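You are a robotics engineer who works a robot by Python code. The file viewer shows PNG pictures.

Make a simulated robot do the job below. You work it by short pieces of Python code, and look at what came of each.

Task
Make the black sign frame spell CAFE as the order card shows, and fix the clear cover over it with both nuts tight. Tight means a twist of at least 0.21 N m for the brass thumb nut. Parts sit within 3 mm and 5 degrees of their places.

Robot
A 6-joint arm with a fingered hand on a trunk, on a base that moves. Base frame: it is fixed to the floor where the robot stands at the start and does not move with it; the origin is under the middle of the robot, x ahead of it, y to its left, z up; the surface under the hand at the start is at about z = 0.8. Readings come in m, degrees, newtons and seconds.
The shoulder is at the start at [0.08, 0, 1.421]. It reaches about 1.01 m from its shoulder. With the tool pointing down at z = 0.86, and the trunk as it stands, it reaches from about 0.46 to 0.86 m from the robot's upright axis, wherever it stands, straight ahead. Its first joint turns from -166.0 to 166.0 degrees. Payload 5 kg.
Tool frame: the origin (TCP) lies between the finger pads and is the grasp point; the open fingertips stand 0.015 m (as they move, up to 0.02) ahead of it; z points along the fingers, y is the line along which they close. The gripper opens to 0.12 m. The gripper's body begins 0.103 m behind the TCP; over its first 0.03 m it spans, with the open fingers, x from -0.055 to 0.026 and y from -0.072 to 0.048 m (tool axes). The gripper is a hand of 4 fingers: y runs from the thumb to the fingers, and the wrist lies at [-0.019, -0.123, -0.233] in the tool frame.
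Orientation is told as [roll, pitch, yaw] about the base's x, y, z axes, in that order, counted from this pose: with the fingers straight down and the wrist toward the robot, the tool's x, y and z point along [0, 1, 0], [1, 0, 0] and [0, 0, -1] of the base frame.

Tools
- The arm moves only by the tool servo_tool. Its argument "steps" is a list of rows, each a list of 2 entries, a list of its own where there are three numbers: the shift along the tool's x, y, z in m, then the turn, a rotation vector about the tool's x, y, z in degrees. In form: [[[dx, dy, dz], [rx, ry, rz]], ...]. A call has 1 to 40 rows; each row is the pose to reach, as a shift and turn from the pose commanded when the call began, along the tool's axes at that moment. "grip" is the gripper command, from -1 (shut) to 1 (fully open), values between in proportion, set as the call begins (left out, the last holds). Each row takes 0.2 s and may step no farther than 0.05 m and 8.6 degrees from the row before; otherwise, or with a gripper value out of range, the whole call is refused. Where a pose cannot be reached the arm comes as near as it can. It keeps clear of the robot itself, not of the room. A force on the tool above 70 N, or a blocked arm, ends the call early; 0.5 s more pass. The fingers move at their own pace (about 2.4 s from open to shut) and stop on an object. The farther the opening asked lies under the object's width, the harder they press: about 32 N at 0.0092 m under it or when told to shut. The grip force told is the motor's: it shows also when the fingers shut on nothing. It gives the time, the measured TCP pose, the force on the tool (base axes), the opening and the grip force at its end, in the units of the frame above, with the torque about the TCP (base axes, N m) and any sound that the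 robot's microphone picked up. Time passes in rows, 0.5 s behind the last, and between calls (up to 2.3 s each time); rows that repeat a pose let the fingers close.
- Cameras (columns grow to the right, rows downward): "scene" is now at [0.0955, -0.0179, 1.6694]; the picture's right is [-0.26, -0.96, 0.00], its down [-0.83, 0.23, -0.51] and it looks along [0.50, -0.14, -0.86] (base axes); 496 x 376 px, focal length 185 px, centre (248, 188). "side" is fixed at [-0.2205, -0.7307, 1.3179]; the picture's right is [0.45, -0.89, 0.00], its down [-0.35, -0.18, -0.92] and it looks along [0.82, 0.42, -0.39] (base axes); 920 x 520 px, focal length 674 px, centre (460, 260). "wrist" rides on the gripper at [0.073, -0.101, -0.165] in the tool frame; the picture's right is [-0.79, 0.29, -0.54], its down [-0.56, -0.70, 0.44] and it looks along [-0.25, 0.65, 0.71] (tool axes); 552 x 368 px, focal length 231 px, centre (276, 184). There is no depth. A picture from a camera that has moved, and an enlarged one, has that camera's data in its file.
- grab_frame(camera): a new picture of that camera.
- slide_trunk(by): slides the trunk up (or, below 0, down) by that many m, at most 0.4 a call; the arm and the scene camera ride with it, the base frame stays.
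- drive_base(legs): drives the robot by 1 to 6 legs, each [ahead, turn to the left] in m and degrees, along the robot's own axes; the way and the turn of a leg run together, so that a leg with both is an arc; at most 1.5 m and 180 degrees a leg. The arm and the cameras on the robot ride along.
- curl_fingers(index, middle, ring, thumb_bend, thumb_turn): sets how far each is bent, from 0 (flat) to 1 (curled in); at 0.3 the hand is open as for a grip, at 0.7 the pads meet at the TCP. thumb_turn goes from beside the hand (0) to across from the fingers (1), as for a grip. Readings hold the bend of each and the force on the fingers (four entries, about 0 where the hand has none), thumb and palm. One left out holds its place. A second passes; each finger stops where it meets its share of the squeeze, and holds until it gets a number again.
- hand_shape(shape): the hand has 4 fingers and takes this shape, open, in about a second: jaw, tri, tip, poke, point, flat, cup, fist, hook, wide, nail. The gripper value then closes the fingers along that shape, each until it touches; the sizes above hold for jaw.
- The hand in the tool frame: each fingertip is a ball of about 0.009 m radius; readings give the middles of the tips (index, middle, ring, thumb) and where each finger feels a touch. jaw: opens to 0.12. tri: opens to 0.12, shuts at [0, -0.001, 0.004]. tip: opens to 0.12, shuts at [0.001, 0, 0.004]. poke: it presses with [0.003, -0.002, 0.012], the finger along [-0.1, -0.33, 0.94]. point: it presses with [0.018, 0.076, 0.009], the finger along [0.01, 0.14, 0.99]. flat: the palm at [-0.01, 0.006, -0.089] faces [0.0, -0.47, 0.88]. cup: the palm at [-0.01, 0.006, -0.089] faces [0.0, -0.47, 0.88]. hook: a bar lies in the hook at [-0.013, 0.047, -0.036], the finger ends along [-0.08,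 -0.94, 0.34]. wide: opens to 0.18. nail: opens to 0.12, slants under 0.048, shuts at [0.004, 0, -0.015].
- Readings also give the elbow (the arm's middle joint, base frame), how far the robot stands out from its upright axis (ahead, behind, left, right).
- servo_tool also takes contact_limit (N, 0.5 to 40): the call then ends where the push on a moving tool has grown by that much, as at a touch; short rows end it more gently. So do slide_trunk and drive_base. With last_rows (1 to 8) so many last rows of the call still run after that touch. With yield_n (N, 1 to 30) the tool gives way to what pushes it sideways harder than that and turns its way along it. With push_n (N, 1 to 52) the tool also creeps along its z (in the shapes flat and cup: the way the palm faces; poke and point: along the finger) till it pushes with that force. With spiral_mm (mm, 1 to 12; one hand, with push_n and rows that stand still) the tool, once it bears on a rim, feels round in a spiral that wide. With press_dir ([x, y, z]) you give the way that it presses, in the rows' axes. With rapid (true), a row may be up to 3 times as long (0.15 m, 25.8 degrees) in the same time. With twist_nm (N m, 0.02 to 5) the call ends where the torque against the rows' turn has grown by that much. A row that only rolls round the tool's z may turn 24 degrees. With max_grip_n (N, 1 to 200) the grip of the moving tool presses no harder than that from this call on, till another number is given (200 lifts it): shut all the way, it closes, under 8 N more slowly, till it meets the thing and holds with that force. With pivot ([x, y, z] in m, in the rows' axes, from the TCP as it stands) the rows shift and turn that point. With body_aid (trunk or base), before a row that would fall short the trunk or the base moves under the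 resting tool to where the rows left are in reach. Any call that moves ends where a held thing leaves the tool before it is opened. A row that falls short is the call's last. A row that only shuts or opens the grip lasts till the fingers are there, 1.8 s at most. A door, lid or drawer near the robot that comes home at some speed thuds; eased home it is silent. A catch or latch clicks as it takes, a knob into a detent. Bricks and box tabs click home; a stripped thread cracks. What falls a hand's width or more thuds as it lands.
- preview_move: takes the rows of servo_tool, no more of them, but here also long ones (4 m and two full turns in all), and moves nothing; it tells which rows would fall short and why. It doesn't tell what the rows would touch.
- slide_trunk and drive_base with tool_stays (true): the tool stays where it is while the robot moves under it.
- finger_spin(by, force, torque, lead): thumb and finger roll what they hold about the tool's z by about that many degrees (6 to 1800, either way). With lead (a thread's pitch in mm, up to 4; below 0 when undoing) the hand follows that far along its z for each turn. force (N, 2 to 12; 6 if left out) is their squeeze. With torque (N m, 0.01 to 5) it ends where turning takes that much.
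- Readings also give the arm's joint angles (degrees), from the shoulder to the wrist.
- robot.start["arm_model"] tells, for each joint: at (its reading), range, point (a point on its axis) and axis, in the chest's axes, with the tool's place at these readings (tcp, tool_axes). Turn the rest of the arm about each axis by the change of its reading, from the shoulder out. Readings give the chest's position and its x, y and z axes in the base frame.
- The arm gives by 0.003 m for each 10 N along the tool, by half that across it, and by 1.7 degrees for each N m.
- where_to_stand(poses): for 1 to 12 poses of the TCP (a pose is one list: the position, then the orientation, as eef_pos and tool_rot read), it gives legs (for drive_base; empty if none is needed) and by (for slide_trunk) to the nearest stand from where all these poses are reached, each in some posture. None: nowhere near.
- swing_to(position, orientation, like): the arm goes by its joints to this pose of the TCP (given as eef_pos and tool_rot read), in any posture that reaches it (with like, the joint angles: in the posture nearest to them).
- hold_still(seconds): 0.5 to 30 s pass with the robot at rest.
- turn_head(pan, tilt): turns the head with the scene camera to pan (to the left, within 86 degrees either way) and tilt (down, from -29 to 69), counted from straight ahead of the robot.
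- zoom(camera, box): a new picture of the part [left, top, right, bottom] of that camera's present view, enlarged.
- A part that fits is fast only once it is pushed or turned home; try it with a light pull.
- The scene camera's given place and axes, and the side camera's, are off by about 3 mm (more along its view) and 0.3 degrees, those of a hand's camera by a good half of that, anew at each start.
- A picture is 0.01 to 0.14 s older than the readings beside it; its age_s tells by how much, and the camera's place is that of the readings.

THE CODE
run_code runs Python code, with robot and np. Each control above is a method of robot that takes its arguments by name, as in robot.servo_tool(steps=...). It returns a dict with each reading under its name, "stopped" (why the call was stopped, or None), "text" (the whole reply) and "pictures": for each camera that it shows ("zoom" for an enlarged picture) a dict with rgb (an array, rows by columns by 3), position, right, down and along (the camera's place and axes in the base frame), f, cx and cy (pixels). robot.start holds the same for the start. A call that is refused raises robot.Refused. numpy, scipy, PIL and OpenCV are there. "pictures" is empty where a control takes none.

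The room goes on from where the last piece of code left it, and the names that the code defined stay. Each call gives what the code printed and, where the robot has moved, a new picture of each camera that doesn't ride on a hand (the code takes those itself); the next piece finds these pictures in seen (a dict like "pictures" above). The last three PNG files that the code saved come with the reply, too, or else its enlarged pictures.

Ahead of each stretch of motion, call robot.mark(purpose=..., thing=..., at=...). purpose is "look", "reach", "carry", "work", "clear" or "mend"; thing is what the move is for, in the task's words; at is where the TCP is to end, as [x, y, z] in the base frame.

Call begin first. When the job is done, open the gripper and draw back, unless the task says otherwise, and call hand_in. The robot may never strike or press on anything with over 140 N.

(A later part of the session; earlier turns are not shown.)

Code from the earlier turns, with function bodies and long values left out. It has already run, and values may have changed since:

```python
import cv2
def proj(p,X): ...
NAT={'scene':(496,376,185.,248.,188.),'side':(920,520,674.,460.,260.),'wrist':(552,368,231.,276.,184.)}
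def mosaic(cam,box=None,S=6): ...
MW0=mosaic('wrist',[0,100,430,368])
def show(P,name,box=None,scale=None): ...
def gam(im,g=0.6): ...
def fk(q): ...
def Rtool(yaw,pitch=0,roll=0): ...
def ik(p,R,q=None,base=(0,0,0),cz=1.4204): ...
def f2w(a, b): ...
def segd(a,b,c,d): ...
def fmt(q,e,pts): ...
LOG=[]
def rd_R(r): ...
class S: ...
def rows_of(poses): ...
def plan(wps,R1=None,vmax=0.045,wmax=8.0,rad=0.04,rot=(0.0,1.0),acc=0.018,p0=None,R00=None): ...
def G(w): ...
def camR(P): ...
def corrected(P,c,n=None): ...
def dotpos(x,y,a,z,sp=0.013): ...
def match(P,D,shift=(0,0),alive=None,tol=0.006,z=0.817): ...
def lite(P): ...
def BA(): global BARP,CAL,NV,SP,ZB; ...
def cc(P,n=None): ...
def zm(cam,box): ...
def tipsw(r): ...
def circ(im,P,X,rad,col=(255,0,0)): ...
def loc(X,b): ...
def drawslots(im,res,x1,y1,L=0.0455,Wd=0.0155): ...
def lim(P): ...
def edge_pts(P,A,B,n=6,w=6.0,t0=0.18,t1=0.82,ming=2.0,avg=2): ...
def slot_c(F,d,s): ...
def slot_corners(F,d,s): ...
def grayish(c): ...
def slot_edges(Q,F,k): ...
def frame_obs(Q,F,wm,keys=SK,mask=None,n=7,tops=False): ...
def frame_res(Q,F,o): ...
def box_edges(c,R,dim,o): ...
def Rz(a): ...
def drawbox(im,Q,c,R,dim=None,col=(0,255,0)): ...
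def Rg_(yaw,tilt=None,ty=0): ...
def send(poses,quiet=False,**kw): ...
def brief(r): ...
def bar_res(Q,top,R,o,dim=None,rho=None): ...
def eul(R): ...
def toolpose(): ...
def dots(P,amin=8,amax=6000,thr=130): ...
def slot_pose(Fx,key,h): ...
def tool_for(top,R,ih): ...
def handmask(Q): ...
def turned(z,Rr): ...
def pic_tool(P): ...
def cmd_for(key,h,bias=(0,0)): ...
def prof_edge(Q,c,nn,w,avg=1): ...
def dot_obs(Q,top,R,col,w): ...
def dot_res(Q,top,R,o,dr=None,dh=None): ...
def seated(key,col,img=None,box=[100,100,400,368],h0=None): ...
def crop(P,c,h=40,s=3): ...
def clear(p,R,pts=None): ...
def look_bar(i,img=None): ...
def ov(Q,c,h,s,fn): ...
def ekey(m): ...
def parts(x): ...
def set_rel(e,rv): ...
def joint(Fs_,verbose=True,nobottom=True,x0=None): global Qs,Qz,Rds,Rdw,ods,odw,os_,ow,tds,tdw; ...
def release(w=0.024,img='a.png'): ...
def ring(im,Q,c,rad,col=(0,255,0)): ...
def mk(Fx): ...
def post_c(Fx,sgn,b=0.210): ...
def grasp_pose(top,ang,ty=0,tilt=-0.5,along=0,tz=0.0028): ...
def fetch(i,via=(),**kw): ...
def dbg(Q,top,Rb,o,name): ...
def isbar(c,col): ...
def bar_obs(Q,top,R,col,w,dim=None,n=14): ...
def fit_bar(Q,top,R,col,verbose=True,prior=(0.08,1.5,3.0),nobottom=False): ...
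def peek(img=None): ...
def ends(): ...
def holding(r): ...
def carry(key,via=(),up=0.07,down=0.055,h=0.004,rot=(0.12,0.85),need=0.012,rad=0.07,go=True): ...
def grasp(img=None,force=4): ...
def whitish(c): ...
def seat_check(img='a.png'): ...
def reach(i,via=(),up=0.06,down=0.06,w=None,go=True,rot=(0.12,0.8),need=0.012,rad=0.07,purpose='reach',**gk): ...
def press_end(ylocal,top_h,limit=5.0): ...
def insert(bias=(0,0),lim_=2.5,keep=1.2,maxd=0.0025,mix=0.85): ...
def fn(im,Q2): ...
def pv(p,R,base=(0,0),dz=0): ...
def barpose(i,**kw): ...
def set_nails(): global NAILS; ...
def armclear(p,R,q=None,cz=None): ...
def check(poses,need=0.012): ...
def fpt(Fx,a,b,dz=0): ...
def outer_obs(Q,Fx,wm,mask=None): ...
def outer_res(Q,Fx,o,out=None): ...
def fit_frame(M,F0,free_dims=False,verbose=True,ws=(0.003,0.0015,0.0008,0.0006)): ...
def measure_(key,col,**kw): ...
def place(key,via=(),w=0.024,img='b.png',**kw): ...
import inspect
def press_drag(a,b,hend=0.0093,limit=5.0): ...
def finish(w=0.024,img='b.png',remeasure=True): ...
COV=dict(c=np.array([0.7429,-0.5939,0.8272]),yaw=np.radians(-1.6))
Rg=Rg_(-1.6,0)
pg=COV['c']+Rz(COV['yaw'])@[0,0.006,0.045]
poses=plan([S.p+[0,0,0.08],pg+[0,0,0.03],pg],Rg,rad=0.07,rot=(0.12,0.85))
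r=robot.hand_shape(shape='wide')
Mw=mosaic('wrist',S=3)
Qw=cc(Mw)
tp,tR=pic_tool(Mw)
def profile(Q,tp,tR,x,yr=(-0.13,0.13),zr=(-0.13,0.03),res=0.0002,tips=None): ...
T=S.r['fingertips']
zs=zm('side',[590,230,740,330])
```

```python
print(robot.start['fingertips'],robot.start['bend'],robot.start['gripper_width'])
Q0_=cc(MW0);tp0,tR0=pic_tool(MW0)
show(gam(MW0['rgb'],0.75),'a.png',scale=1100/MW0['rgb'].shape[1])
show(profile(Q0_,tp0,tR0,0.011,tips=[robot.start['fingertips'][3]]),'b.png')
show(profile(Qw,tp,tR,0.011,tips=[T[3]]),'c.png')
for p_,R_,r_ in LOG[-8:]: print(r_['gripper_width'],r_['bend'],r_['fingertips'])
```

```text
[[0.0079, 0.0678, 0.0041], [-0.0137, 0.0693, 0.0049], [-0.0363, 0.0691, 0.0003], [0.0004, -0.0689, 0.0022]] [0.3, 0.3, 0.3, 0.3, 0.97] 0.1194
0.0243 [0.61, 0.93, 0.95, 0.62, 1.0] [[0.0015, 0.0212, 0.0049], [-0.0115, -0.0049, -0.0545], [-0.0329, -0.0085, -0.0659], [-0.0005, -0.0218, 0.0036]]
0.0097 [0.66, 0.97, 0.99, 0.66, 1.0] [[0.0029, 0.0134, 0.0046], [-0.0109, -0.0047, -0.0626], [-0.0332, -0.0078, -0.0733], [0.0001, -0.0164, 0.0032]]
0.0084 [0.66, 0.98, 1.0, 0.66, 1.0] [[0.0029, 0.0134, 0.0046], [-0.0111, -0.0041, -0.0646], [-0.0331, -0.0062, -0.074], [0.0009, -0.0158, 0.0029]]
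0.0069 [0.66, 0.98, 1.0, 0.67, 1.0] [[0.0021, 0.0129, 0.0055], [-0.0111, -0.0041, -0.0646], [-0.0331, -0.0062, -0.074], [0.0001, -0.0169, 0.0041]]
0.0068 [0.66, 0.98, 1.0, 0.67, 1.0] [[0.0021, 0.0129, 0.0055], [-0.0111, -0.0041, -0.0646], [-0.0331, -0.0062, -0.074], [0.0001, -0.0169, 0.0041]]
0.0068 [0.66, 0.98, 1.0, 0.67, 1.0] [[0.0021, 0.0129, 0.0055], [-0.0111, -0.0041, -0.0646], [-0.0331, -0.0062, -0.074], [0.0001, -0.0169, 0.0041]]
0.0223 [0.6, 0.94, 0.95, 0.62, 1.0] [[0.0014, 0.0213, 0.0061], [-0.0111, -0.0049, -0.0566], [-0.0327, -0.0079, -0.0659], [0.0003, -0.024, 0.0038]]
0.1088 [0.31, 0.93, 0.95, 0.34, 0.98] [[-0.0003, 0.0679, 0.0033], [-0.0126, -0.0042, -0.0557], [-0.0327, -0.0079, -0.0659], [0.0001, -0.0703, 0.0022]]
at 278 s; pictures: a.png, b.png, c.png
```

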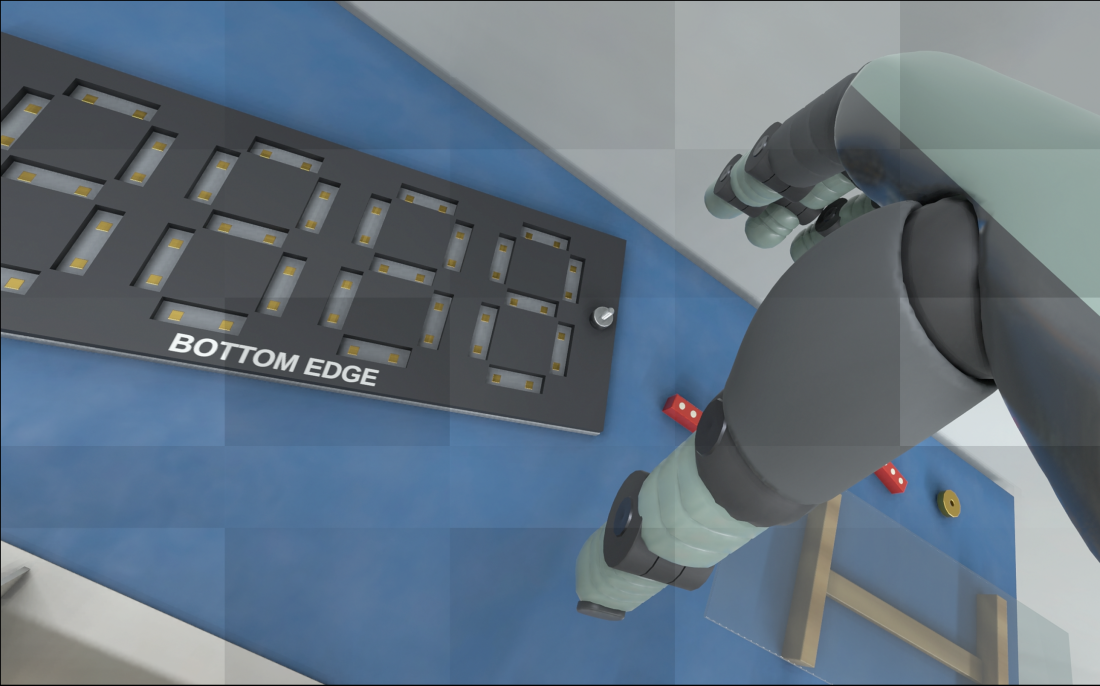

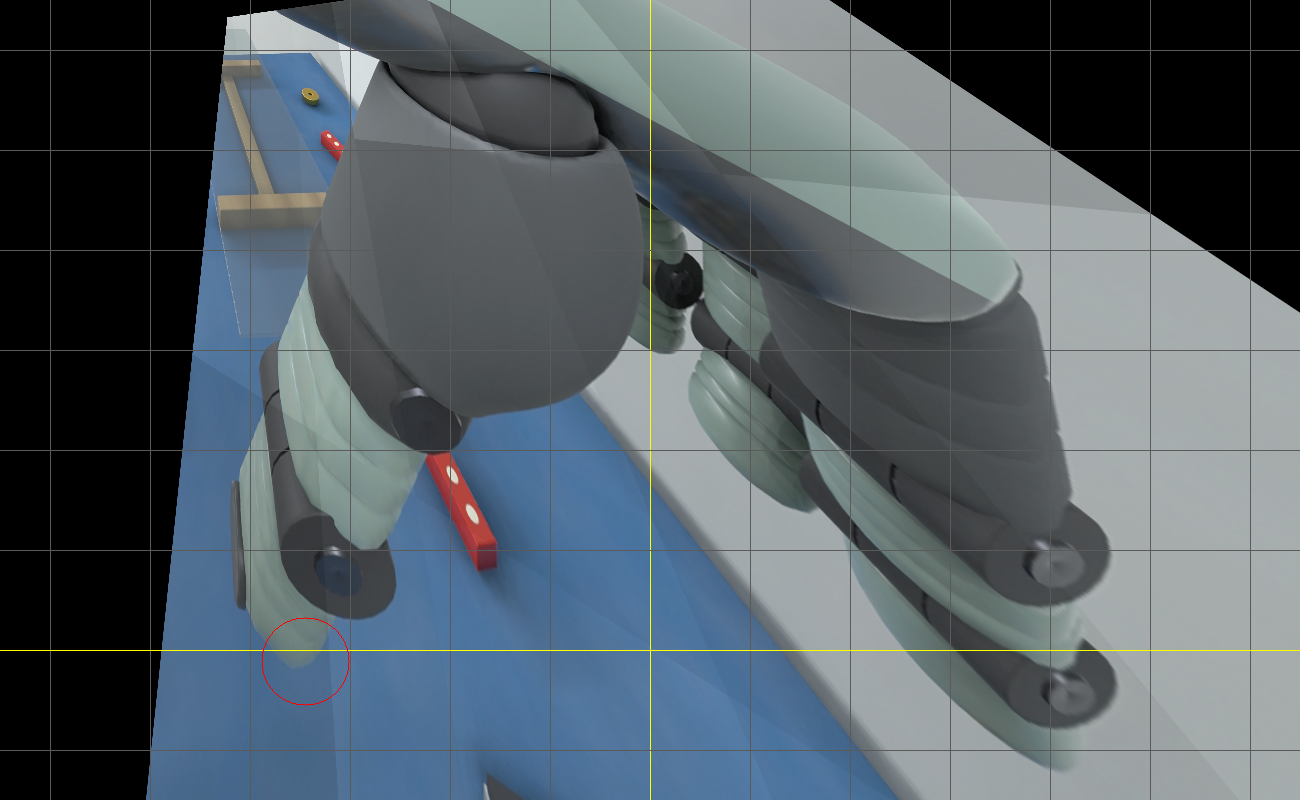

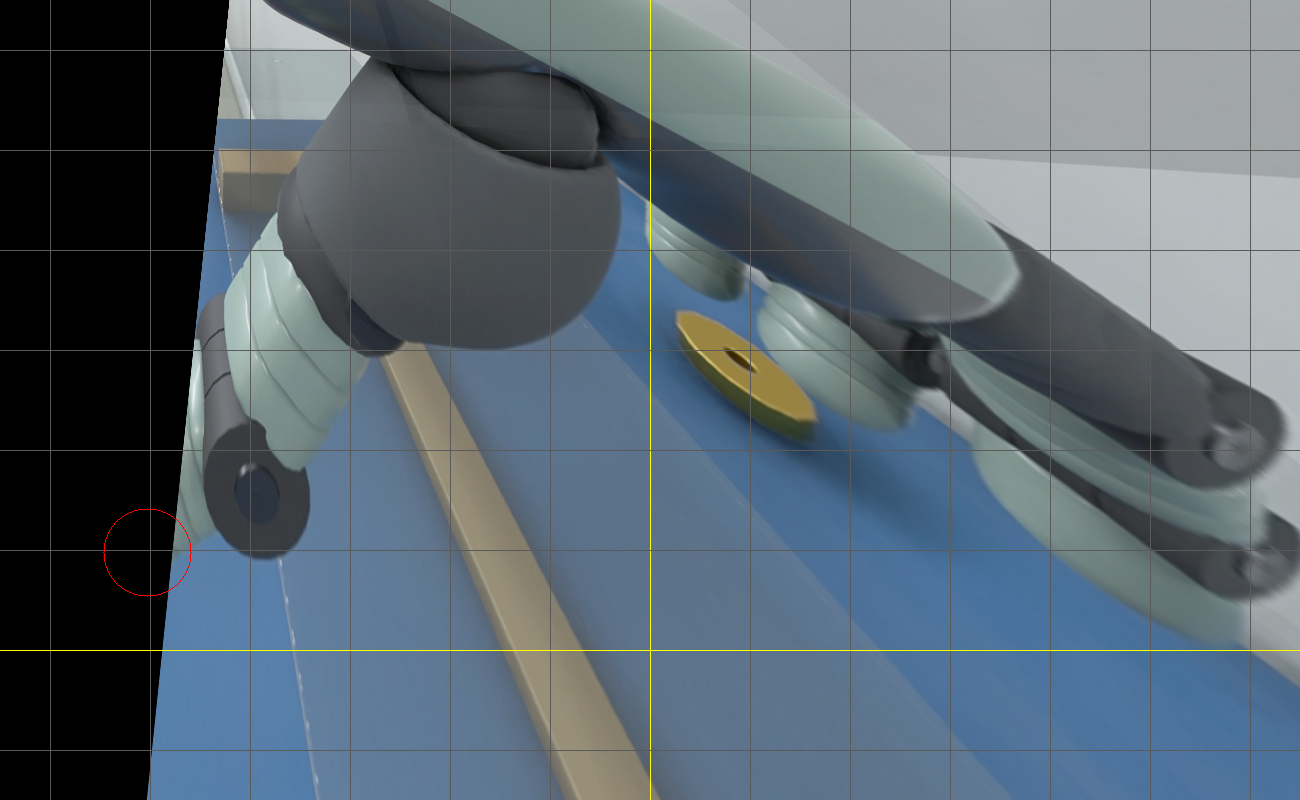

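```python
def zat(cam,X,n=None,S_=6):
    P=robot.grab_frame(camera=cam)['pictures'][cam];P=dict(P);P['cam']=cam
    W_,H_=NAT[cam][:2];u,v=proj(cc(P,n),np.array(X));tw,th=int(np.ceil(W_/S_)),int(np.ceil(H_/S_))
    l=int(np.clip(u-tw/2,0,W_-tw));t=int(np.clip(v-th/2,0,H_-th))
    return cc(zm(cam,[l,t,l+tw,t+th]),n)
def cropat(Q,X,half=60,s=5,g=1.0,stretch=True):
    u,v=proj(Q,np.array(X));im=np.asarray(Q['rgb']).astype(np.float32)
    M_=np.array([[s,0,(half-u+0.5)*s-0.5],[0,s,(half-v+0.5)*s-0.5]])
    im=cv2.warpAffine(im,M_,(2*half*s,2*half*s),flags=cv2.INTER_CUBIC)
    if stretch:
        lo,hi=np.percentile(im[im>0],[0.3,99.7]);im=(im-lo)/(hi-lo)*255
    Q2=dict(Q);Q2.update(f=Q['f']*s,cx=(Q['cx']-u+half)*s,cy=(Q['cy']-v+half)*s,rgb=np.ascontiguousarray(np.clip(im,0,255).astype(np.uint8)));Q2.pop('lim',None)
    return Q2
def circ3(Q,c,r,n=(0,0,1),col=(255,0,0)):
    n=np.array(n,float);a=np.cross(n,[1,0,0]);a/=np.linalg.norm(a);b=np.cross(n,a);t=np.linspace(0,2*np.pi,40)[:,None]
    U=proj(Q,np.array(c)+r*(np.cos(t)*a+np.sin(t)*b))
    for u in U: cv2.circle(Q['rgb'],(int(round(u[0]-0.5)),int(round(u[1]-0.5))),1,col,-1)
HL=np.array([0.7482,-0.3843,0.8272]);HR=np.array([0.7372,-0.8033,0.8272])
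ims=[]
for X in (HL,HR):
    for cam,n in (('wrist',None),('side',NV[1])):
        Q=cropat(zat(cam,X,n),X,half=45,s=5);circ3(Q,X,0.0035);circ3(Q,X-[0,0,0.004],0.0035,col=(0,255,0));ims.append(Q['rgb'])
show(np.vstack([np.hstack(ims[:2]),np.hstack(ims[2:])]),'a.png')
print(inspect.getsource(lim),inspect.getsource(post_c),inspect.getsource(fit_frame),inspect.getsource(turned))
```

```text
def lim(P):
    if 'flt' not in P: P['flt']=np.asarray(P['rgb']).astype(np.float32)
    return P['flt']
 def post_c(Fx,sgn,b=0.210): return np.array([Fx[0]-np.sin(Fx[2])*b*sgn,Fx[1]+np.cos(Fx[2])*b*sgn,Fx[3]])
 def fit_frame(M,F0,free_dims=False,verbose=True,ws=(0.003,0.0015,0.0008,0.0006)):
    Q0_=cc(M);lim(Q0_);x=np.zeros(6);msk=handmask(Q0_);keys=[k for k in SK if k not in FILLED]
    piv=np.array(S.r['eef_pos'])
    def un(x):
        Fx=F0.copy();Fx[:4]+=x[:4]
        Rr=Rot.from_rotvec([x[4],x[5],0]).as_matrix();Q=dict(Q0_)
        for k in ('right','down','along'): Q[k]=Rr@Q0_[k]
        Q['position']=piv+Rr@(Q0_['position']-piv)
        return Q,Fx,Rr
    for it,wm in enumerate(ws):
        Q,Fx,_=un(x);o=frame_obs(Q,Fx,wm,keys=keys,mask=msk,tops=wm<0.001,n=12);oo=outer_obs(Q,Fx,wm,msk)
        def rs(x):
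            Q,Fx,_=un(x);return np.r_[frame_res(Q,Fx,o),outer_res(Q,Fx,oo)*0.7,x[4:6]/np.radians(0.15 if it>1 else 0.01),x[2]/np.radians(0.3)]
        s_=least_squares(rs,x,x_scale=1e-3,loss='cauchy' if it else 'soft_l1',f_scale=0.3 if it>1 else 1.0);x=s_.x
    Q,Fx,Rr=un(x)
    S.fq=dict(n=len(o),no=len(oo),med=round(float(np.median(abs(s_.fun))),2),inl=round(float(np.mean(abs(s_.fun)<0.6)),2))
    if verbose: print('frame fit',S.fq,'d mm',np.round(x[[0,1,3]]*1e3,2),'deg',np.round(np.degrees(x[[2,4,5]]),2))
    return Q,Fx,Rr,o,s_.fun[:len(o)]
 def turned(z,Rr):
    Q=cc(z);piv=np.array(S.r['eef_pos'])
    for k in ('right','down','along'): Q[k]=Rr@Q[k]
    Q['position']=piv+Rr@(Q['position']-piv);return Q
at 278 s; pictures: a.png
```

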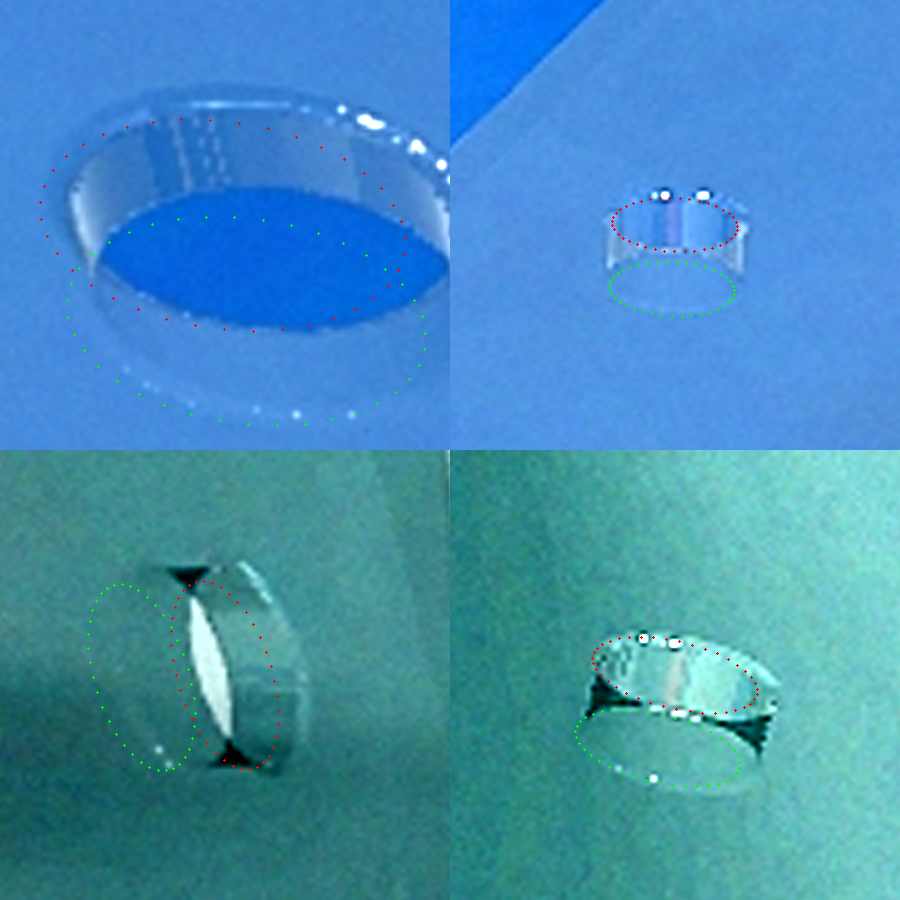

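```python
COV=dict(c=np.array([0.7428,-0.5944,0.8272]),yaw=np.radians(-1.55))
Rc=Rz(COV['yaw']);Rg=Rtool(-1.55,7.1)
pg=COV['c']+Rc@[-0.0068,0.013,0.002-0.011]
poses=plan([pg+Rc@[0.006,0,0.022],pg+Rc@[0.001,0,0.003]],Rg,vmax=0.025,acc=0.012,rad=0.02,rot=(0,0.6))+[(pg,Rg)]
assert check(poses)
robot.mark(purpose='reach',thing='clear cover',at=list(map(float,pg)))
r=send(poses);print(r['fingertips'])
Mw=mosaic('wrist',S=2);show(gam(Mw['rgb'],0.8),'a.png')
zs=zm('side',[580,255,733,342]);show(zs['rgb'],'b.png')
zw=zm('wrist',[270,110,408,202]);show(gam(zw['rgb'],0.8),'c.png',scale=1.6)
```

```text
rows 5 ik 0.0000 forearm-card 0.215 hand-card 0.278 cam j6min -76 j4min 72 dq 6 every row is in reach
t 279.0 pos [0.7362, -0.5818, 0.8173] rot [0.1, 7.3, -1.7] F [-0.1, 0.1, 0.2] w 0.1803 gf 0.0 ff [0.0, 0.1, 0.0, 0.0, 0.0, 0.0] err [-0.2 -0.6 -0.9] cz 1.4134  
[[0.0081, 0.0981, -0.0194], [-0.014, 0.1, -0.0197], [-0.0347, 0.0994, -0.0233], [-0.0003, -0.1003, -0.0186]]
at 279 s; pictures: scene, side, a.png, b.png, c.png
```

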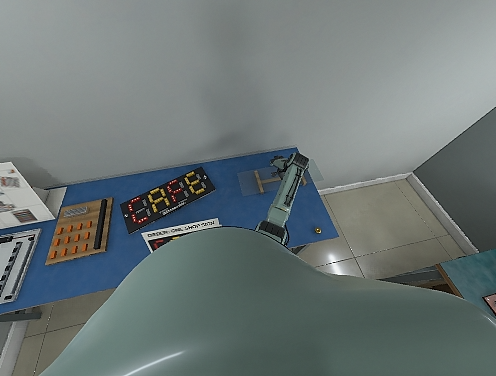

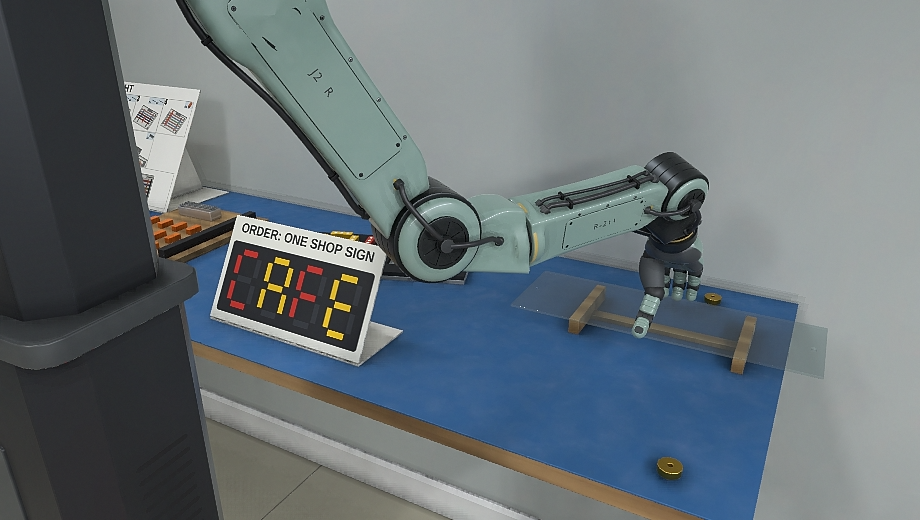

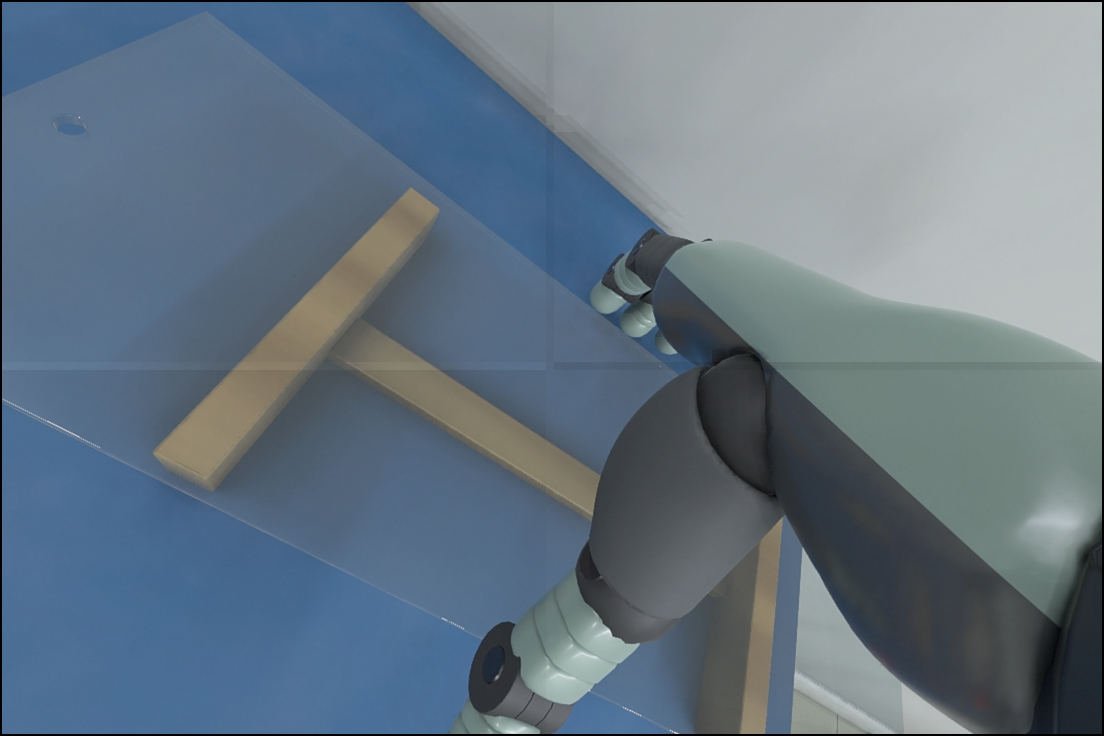

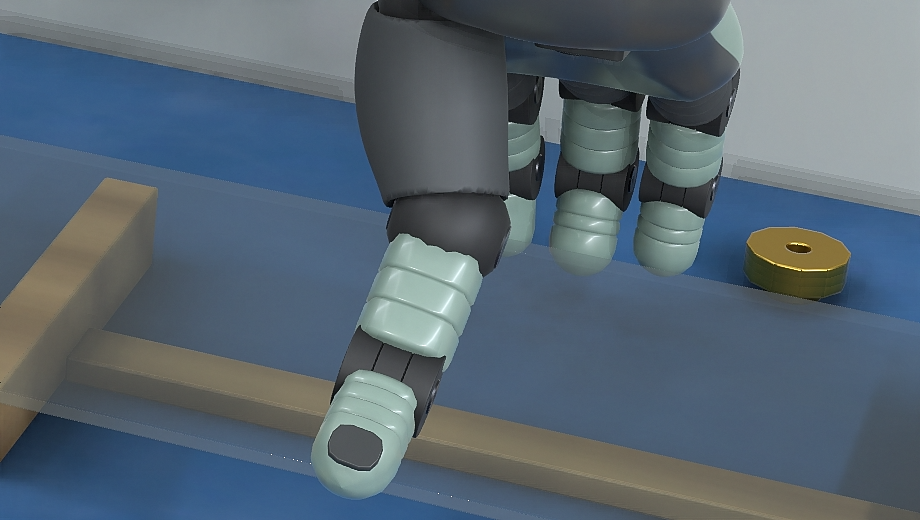

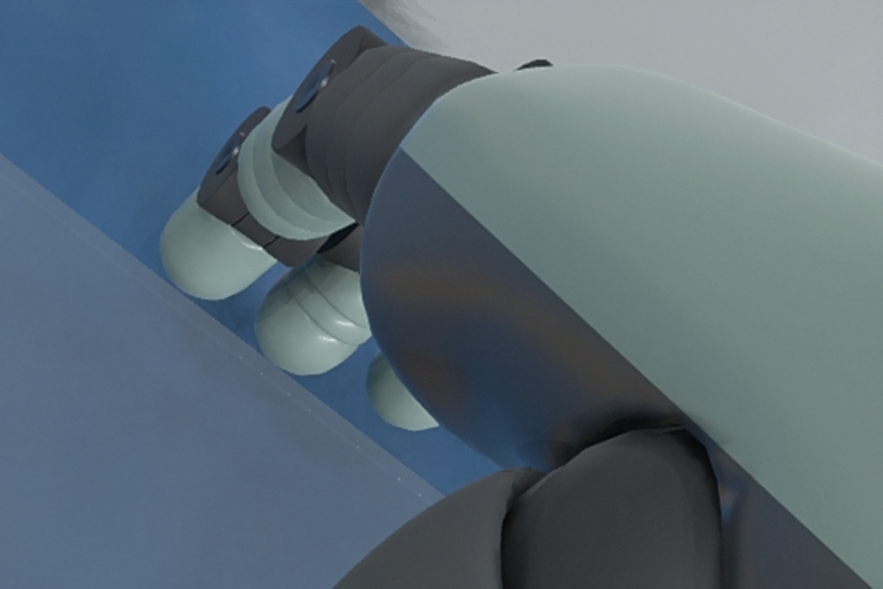

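```python
pg=S.p+Rc@[-0.008,-0.006,0.0]
robot.mark(purpose='reach',thing='clear cover',at=list(map(float,pg)))
r=send([(S.p+(pg-S.p)*0.65,S.R),(pg,S.R)],max_grip_n=22)
r=robot.curl_fingers(thumb_bend=0.5);S.r=r;print(r['text'])
Mw=mosaic('wrist',S=2);show(gam(Mw['rgb'],0.8),'a.png')
zs=zm('side',[580,255,733,342]);show(zs['rgb'],'b.png')
```

```text
t 279.8 pos [0.7269, -0.5873, 0.8176] rot [0.1, 7.3, -1.7] F [0.6, -0.6, 0.2] w 0.1803 gf 0.1 ff [0.1, 0.0, 0.0, 0.0, 0.0, 0.0] err [-1.3 -0.3 -0.6] cz 1.4134  
time_s: 281.1
eef_pos: [0.7267, -0.5868, 0.818]
tool_rot: [0.0, 7.5, -1.9]
force: [0.2, 1.4, 0.9]
mean force: [-0.08, 0.35, 0.2]
torque: [-0.02, 0.11, -0.16]
gripper_width: 0.1554
grip_force: 2.6
shape: fingers
bend: [0.14, 0.15, 0.12, 0.2, 1.0]
finger forces: [1.5, 1.1, 0.7, 0.1, 3.3, 0.1]
fingertips: [[0.0077, 0.0994, -0.0201], [-0.0133, 0.0999, -0.0186], [-0.0366, 0.0996, -0.0229], [-0.0199, -0.0681, -0.0011]]
touch: [[0.0079, 0.0912, -0.0227], [-0.0136, 0.0921, -0.0188], [-0.0362, 0.0917, -0.0228], [-0.018, -0.0571, -0.0044]]
joint angles: [39.9, 24.8, 0.0, 72.3, 18.1, -73.7, -38.7]
elbow: [0.3739, -0.3871, 1.0608]
trunk travel left (down, up): [-0.693, 0.147]
robot x, y, heading: [0.1321, -0.2582, 0.9]
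stands out: [0.714, 0.296, 0.338, 0.408]
chest position: [0.1305, -0.2583, 1.4134]
chest axes: [[0.9999, 0.0139, 0.0], [-0.0139, 0.9999, -0.0001], [-0.0001, 0.0001, 1.0]]
head pan, tilt: [-15.3, 59.1]
at 281 s; pictures: scene, side, a.png, b.png
```

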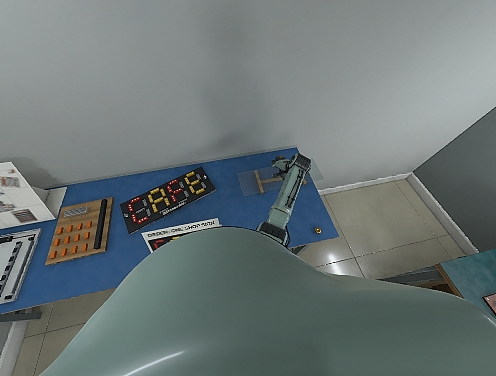

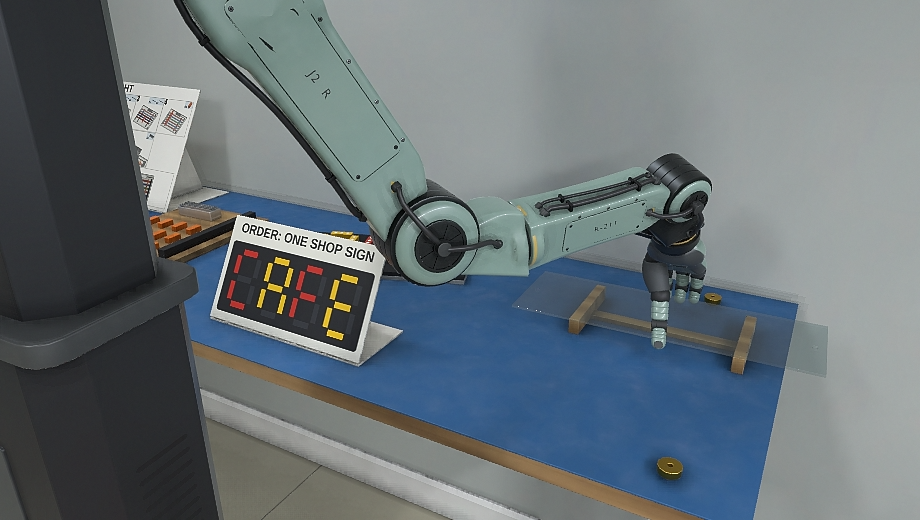

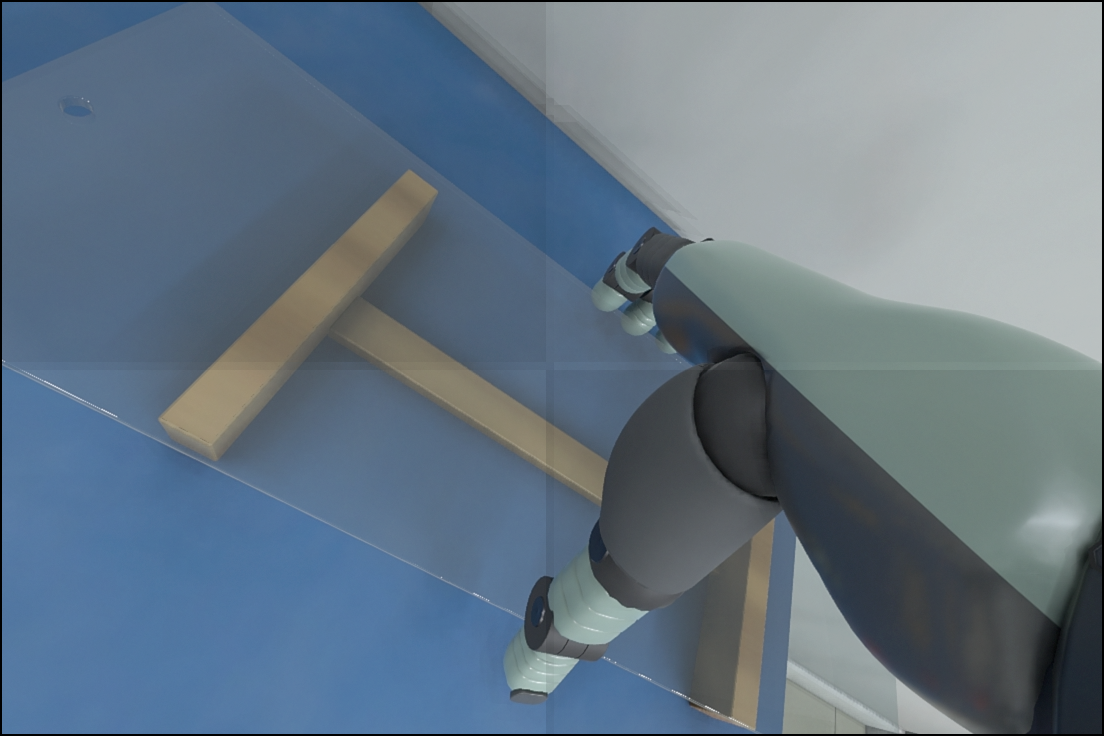

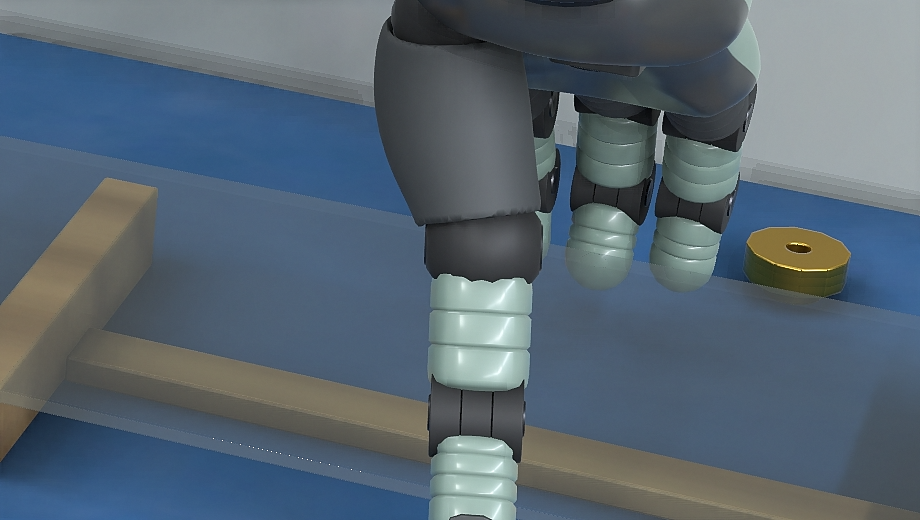

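```python
g=robot.grab_frame(camera='wrist');print(g['text'][:1500]);print(g.keys())
g=robot.preview_move(steps=[[[0,0,-0.004],[0,0,0]]]);print(g['text'][:1500])
```

```text
taken
dict_keys(['stopped', 'text', 'taken', 'pictures'])
every row is in reach
fingertips at the last pose, as now bent (base frame): [[0.83, -0.582, 0.829], [0.83, -0.604, 0.828], [0.83, -0.626, 0.832], [0.661, -0.605, 0.831]]
at 281 s; pictures: scene, side
```

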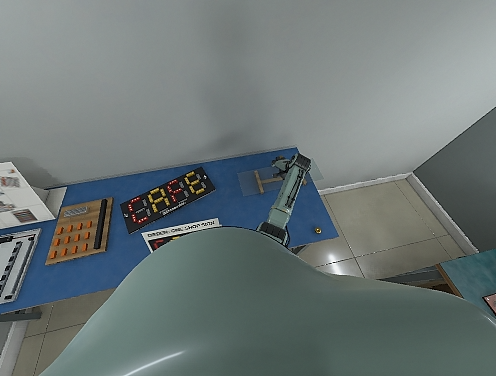

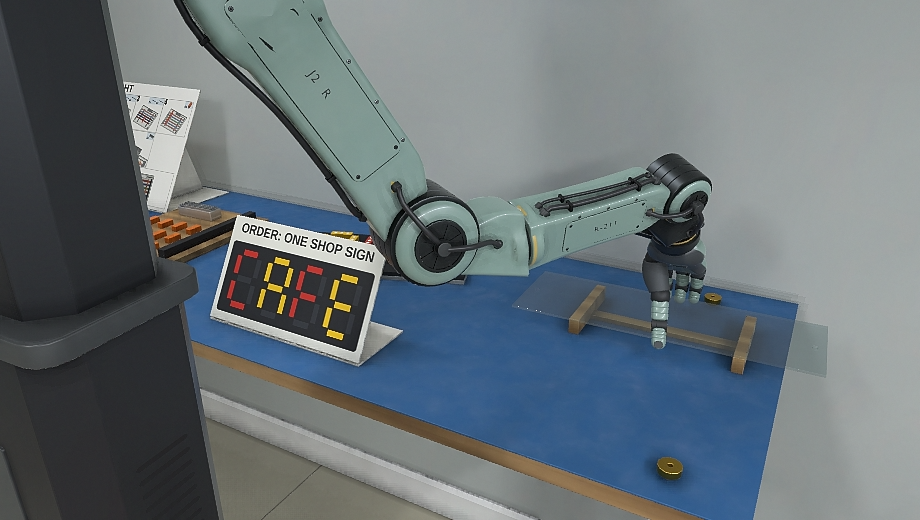

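```python
r=robot.hold_still(seconds=0.5);S.r=r
def fb(r): print({k:r.get(k) for k in ('time_s','eef_pos','tool_rot','force','mean force','torque','gripper_width','grip_force','bend','finger forces','fingertips','touch','stopped')})
fb(r)
```

```text
{'time_s': 281.6, 'eef_pos': [0.727, -0.5872, 0.8177], 'tool_rot': [0.0, 7.4, -1.8], 'force': [0.2, 0.3, -0.2], 'mean force': [0.26, 0.34, 0.12], 'torque': [0.03, 0.05, 0.05], 'gripper_width': 0.1555, 'grip_force': 2.0, 'bend': [0.14, 0.15, 0.12, 0.27, 1.0], 'finger forces': [1.0, 0.9, 0.4, 0.0, 2.2, 0.0], 'fingertips': [[0.0077, 0.0994, -0.0201], [-0.0133, 0.0999, -0.0186], [-0.0366, 0.0996, -0.0229], [-0.0186, -0.0678, 0.0001]], 'touch': [[0.0077, 0.0923, -0.0219], [-0.0152, 0.0914, -0.0184], [-0.0363, 0.0924, -0.0227], [-0.0175, -0.058, -0.0039]], 'stopped': None}
at 282 s; pictures: scene, side
```

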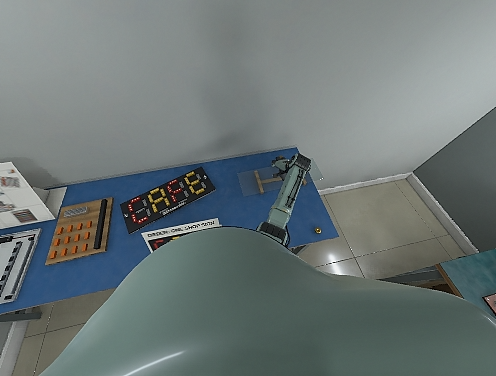

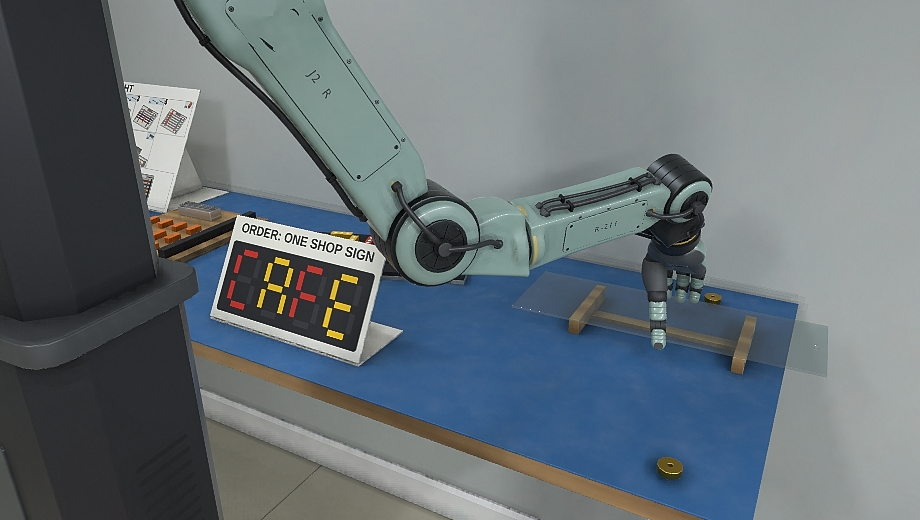

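```python
r=robot.curl_fingers(thumb_bend=0.6);S.r=r;fb(r)
zs=zm('side',[580,272,733,359]);show(zs['rgb'],'b.png')
zw=zm('wrist',[200,260,362,368]);show(gam(zw['rgb'],0.8),'c.png',scale=1.6)
```

```text
{'time_s': 282.4, 'eef_pos': [0.7269, -0.5872, 0.818], 'tool_rot': [-0.1, 7.5, -1.7], 'force': [-0.2, -0.7, -0.2], 'mean force': [-0.03, -0.07, 0.64], 'torque': [-0.03, 0.11, -0.02], 'gripper_width': 0.1554, 'grip_force': 2.4, 'bend': [0.14, 0.15, 0.12, 0.23, 1.0], 'finger forces': [1.2, 0.9, 0.4, 0.0, 2.8, 0.0], 'fingertips': [[0.0077, 0.0994, -0.0201], [-0.0152, 0.1001, -0.019], [-0.0366, 0.0996, -0.0229], [-0.0198, -0.0678, -0.0004]], 'touch': [[0.0083, 0.0904, -0.0216], [-0.0151, 0.0923, -0.0197], [-0.0363, 0.0924, -0.023], [-0.0168, -0.057, -0.0037]], 'stopped': None}
at 282 s; pictures: scene, side, b.png, c.png
```

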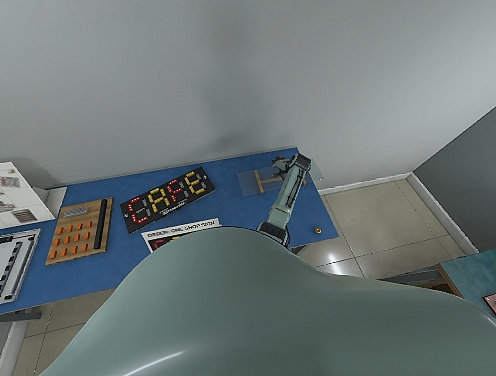

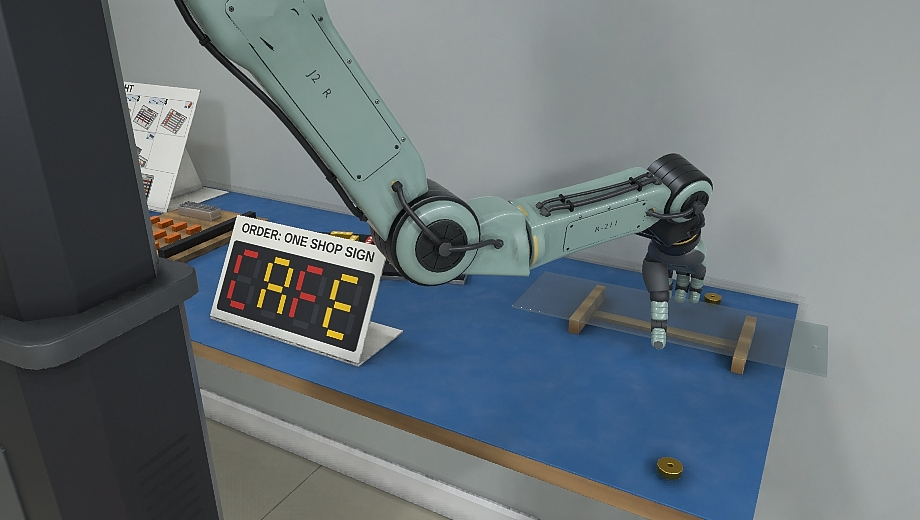

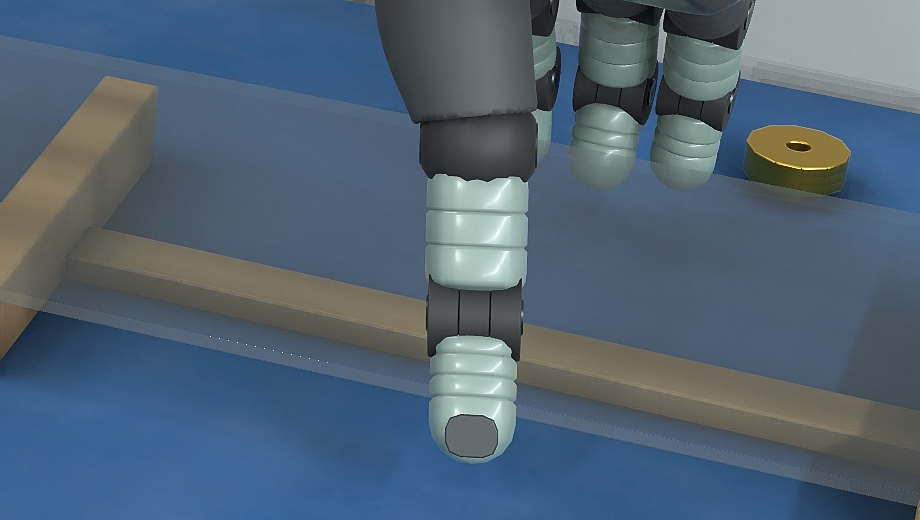

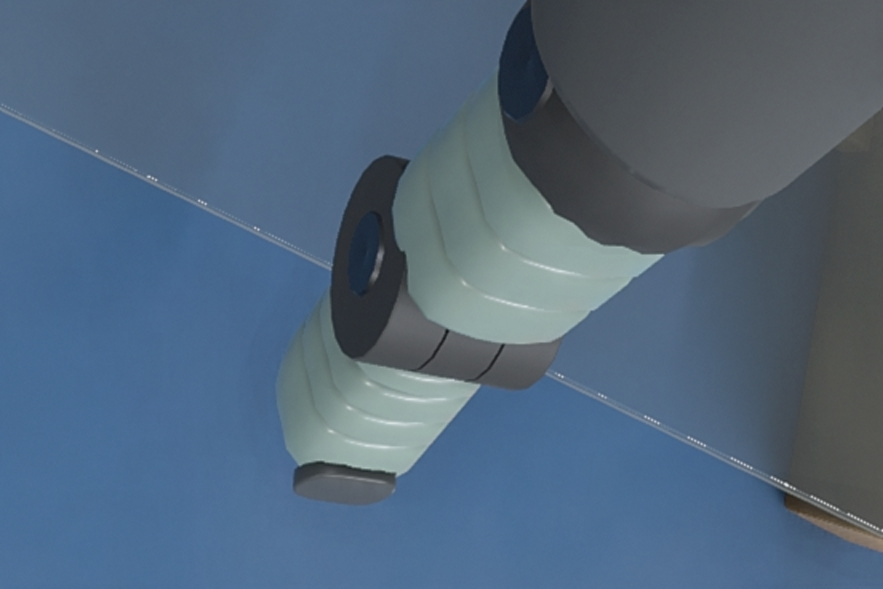

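```python
r=robot.curl_fingers(ring=0.3,thumb_bend=0.6);S.r=r;fb(r)
zs=zm('side',[580,272,733,359]);show(zs['rgb'],'b.png')
```

```text
{'time_s': 283.3, 'eef_pos': [0.7296, -0.5869, 0.8179], 'tool_rot': [-0.1, 7.2, -1.7], 'force': [0.6, 0.6, 2.6], 'mean force': [0.38, 0.72, 1.23], 'torque': [-0.06, -0.03, -0.09], 'gripper_width': 0.156, 'grip_force': 2.4, 'bend': [0.14, 0.15, 0.12, 0.18, 1.0], 'finger forces': [0.3, 0.4, 2.3, 0.0, 1.6, 0.0], 'fingertips': [[0.0077, 0.0994, -0.0201], [-0.0151, 0.0987, -0.0185], [-0.039, 0.099, -0.017], [-0.0256, -0.068, -0.0024]], 'touch': [[0.0072, 0.0899, -0.0208], [-0.0149, 0.0918, -0.0177], [-0.0397, 0.0911, -0.0225], [-0.0257, -0.0577, -0.0024]], 'stopped': None}
at 283 s; pictures: scene, side, b.png
```

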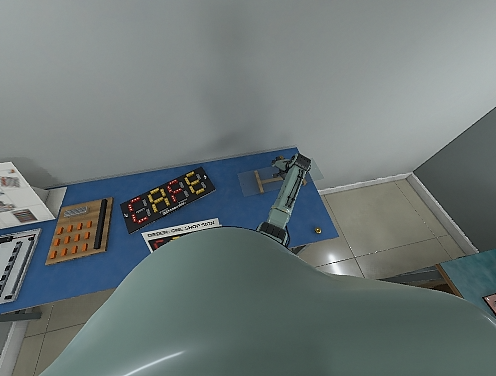

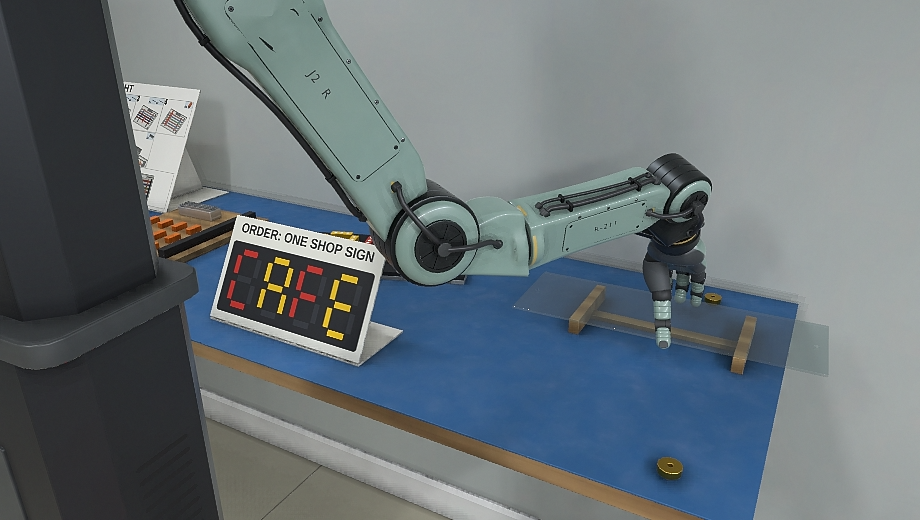

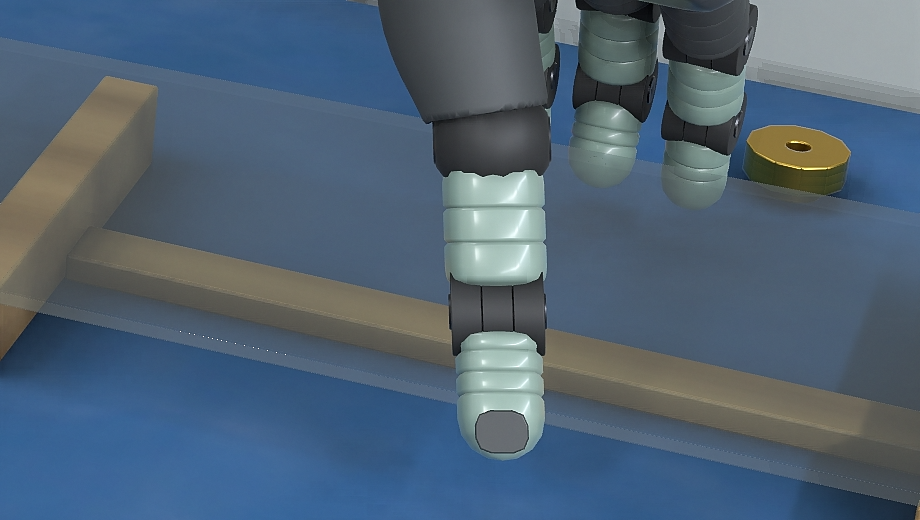

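```python
print(r['text'])
ims=[]
for X in (HL,HR):
    for cam,n in (('wrist',None),('side',NV[1]),('scene',None)):
        Q=cropat(zat(cam,X,n),X,half=70 if cam!='scene' else 28,s=3 if cam!='scene' else 7,stretch=True);circ3(Q,X,0.00375);circ3(Q,X-[0,0,0.004],0.00375,col=(0,255,0));ims.append(cv2.resize(Q['rgb'],(420,420)))
show(np.vstack([np.hstack(ims[:3]),np.hstack(ims[3:])]),'a.png')
Mw=mosaic('wrist',S=2);show(gam(Mw['rgb'],0.8),'b.png')
```

```text
time_s: 283.3
eef_pos: [0.7296, -0.5869, 0.8179]
tool_rot: [-0.1, 7.2, -1.7]
force: [0.6, 0.6, 2.6]
mean force: [0.38, 0.72, 1.23]
torque: [-0.06, -0.03, -0.09]
gripper_width: 0.156
grip_force: 2.4
shape: fingers
bend: [0.14, 0.15, 0.12, 0.18, 1.0]
finger forces: [0.3, 0.4, 2.3, 0.0, 1.6, 0.0]
fingertips: [[0.0077, 0.0994, -0.0201], [-0.0151, 0.0987, -0.0185], [-0.039, 0.099, -0.017], [-0.0256, -0.068, -0.0024]]
touch: [[0.0072, 0.0899, -0.0208], [-0.0149, 0.0918, -0.0177], [-0.0397, 0.0911, -0.0225], [-0.0257, -0.0577, -0.0024]]
joint angles: [39.9, 24.8, 0.0, 72.4, 18.3, -73.6, -39.0]
elbow: [0.3699, -0.3844, 1.0613]
trunk travel left (down, up): [-0.693, 0.147]
robot x, y, heading: [0.1321, -0.2582, 0.9]
stands out: [0.714, 0.296, 0.338, 0.408]
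chest position: [0.1306, -0.2584, 1.4134]
chest axes: [[0.9999, 0.014, 0.0], [-0.014, 0.9999, -0.0001], [0.0, 0.0001, 1.0]]
head pan, tilt: [-15.3, 59.1]
at 283 s; pictures: a.png, b.png
```

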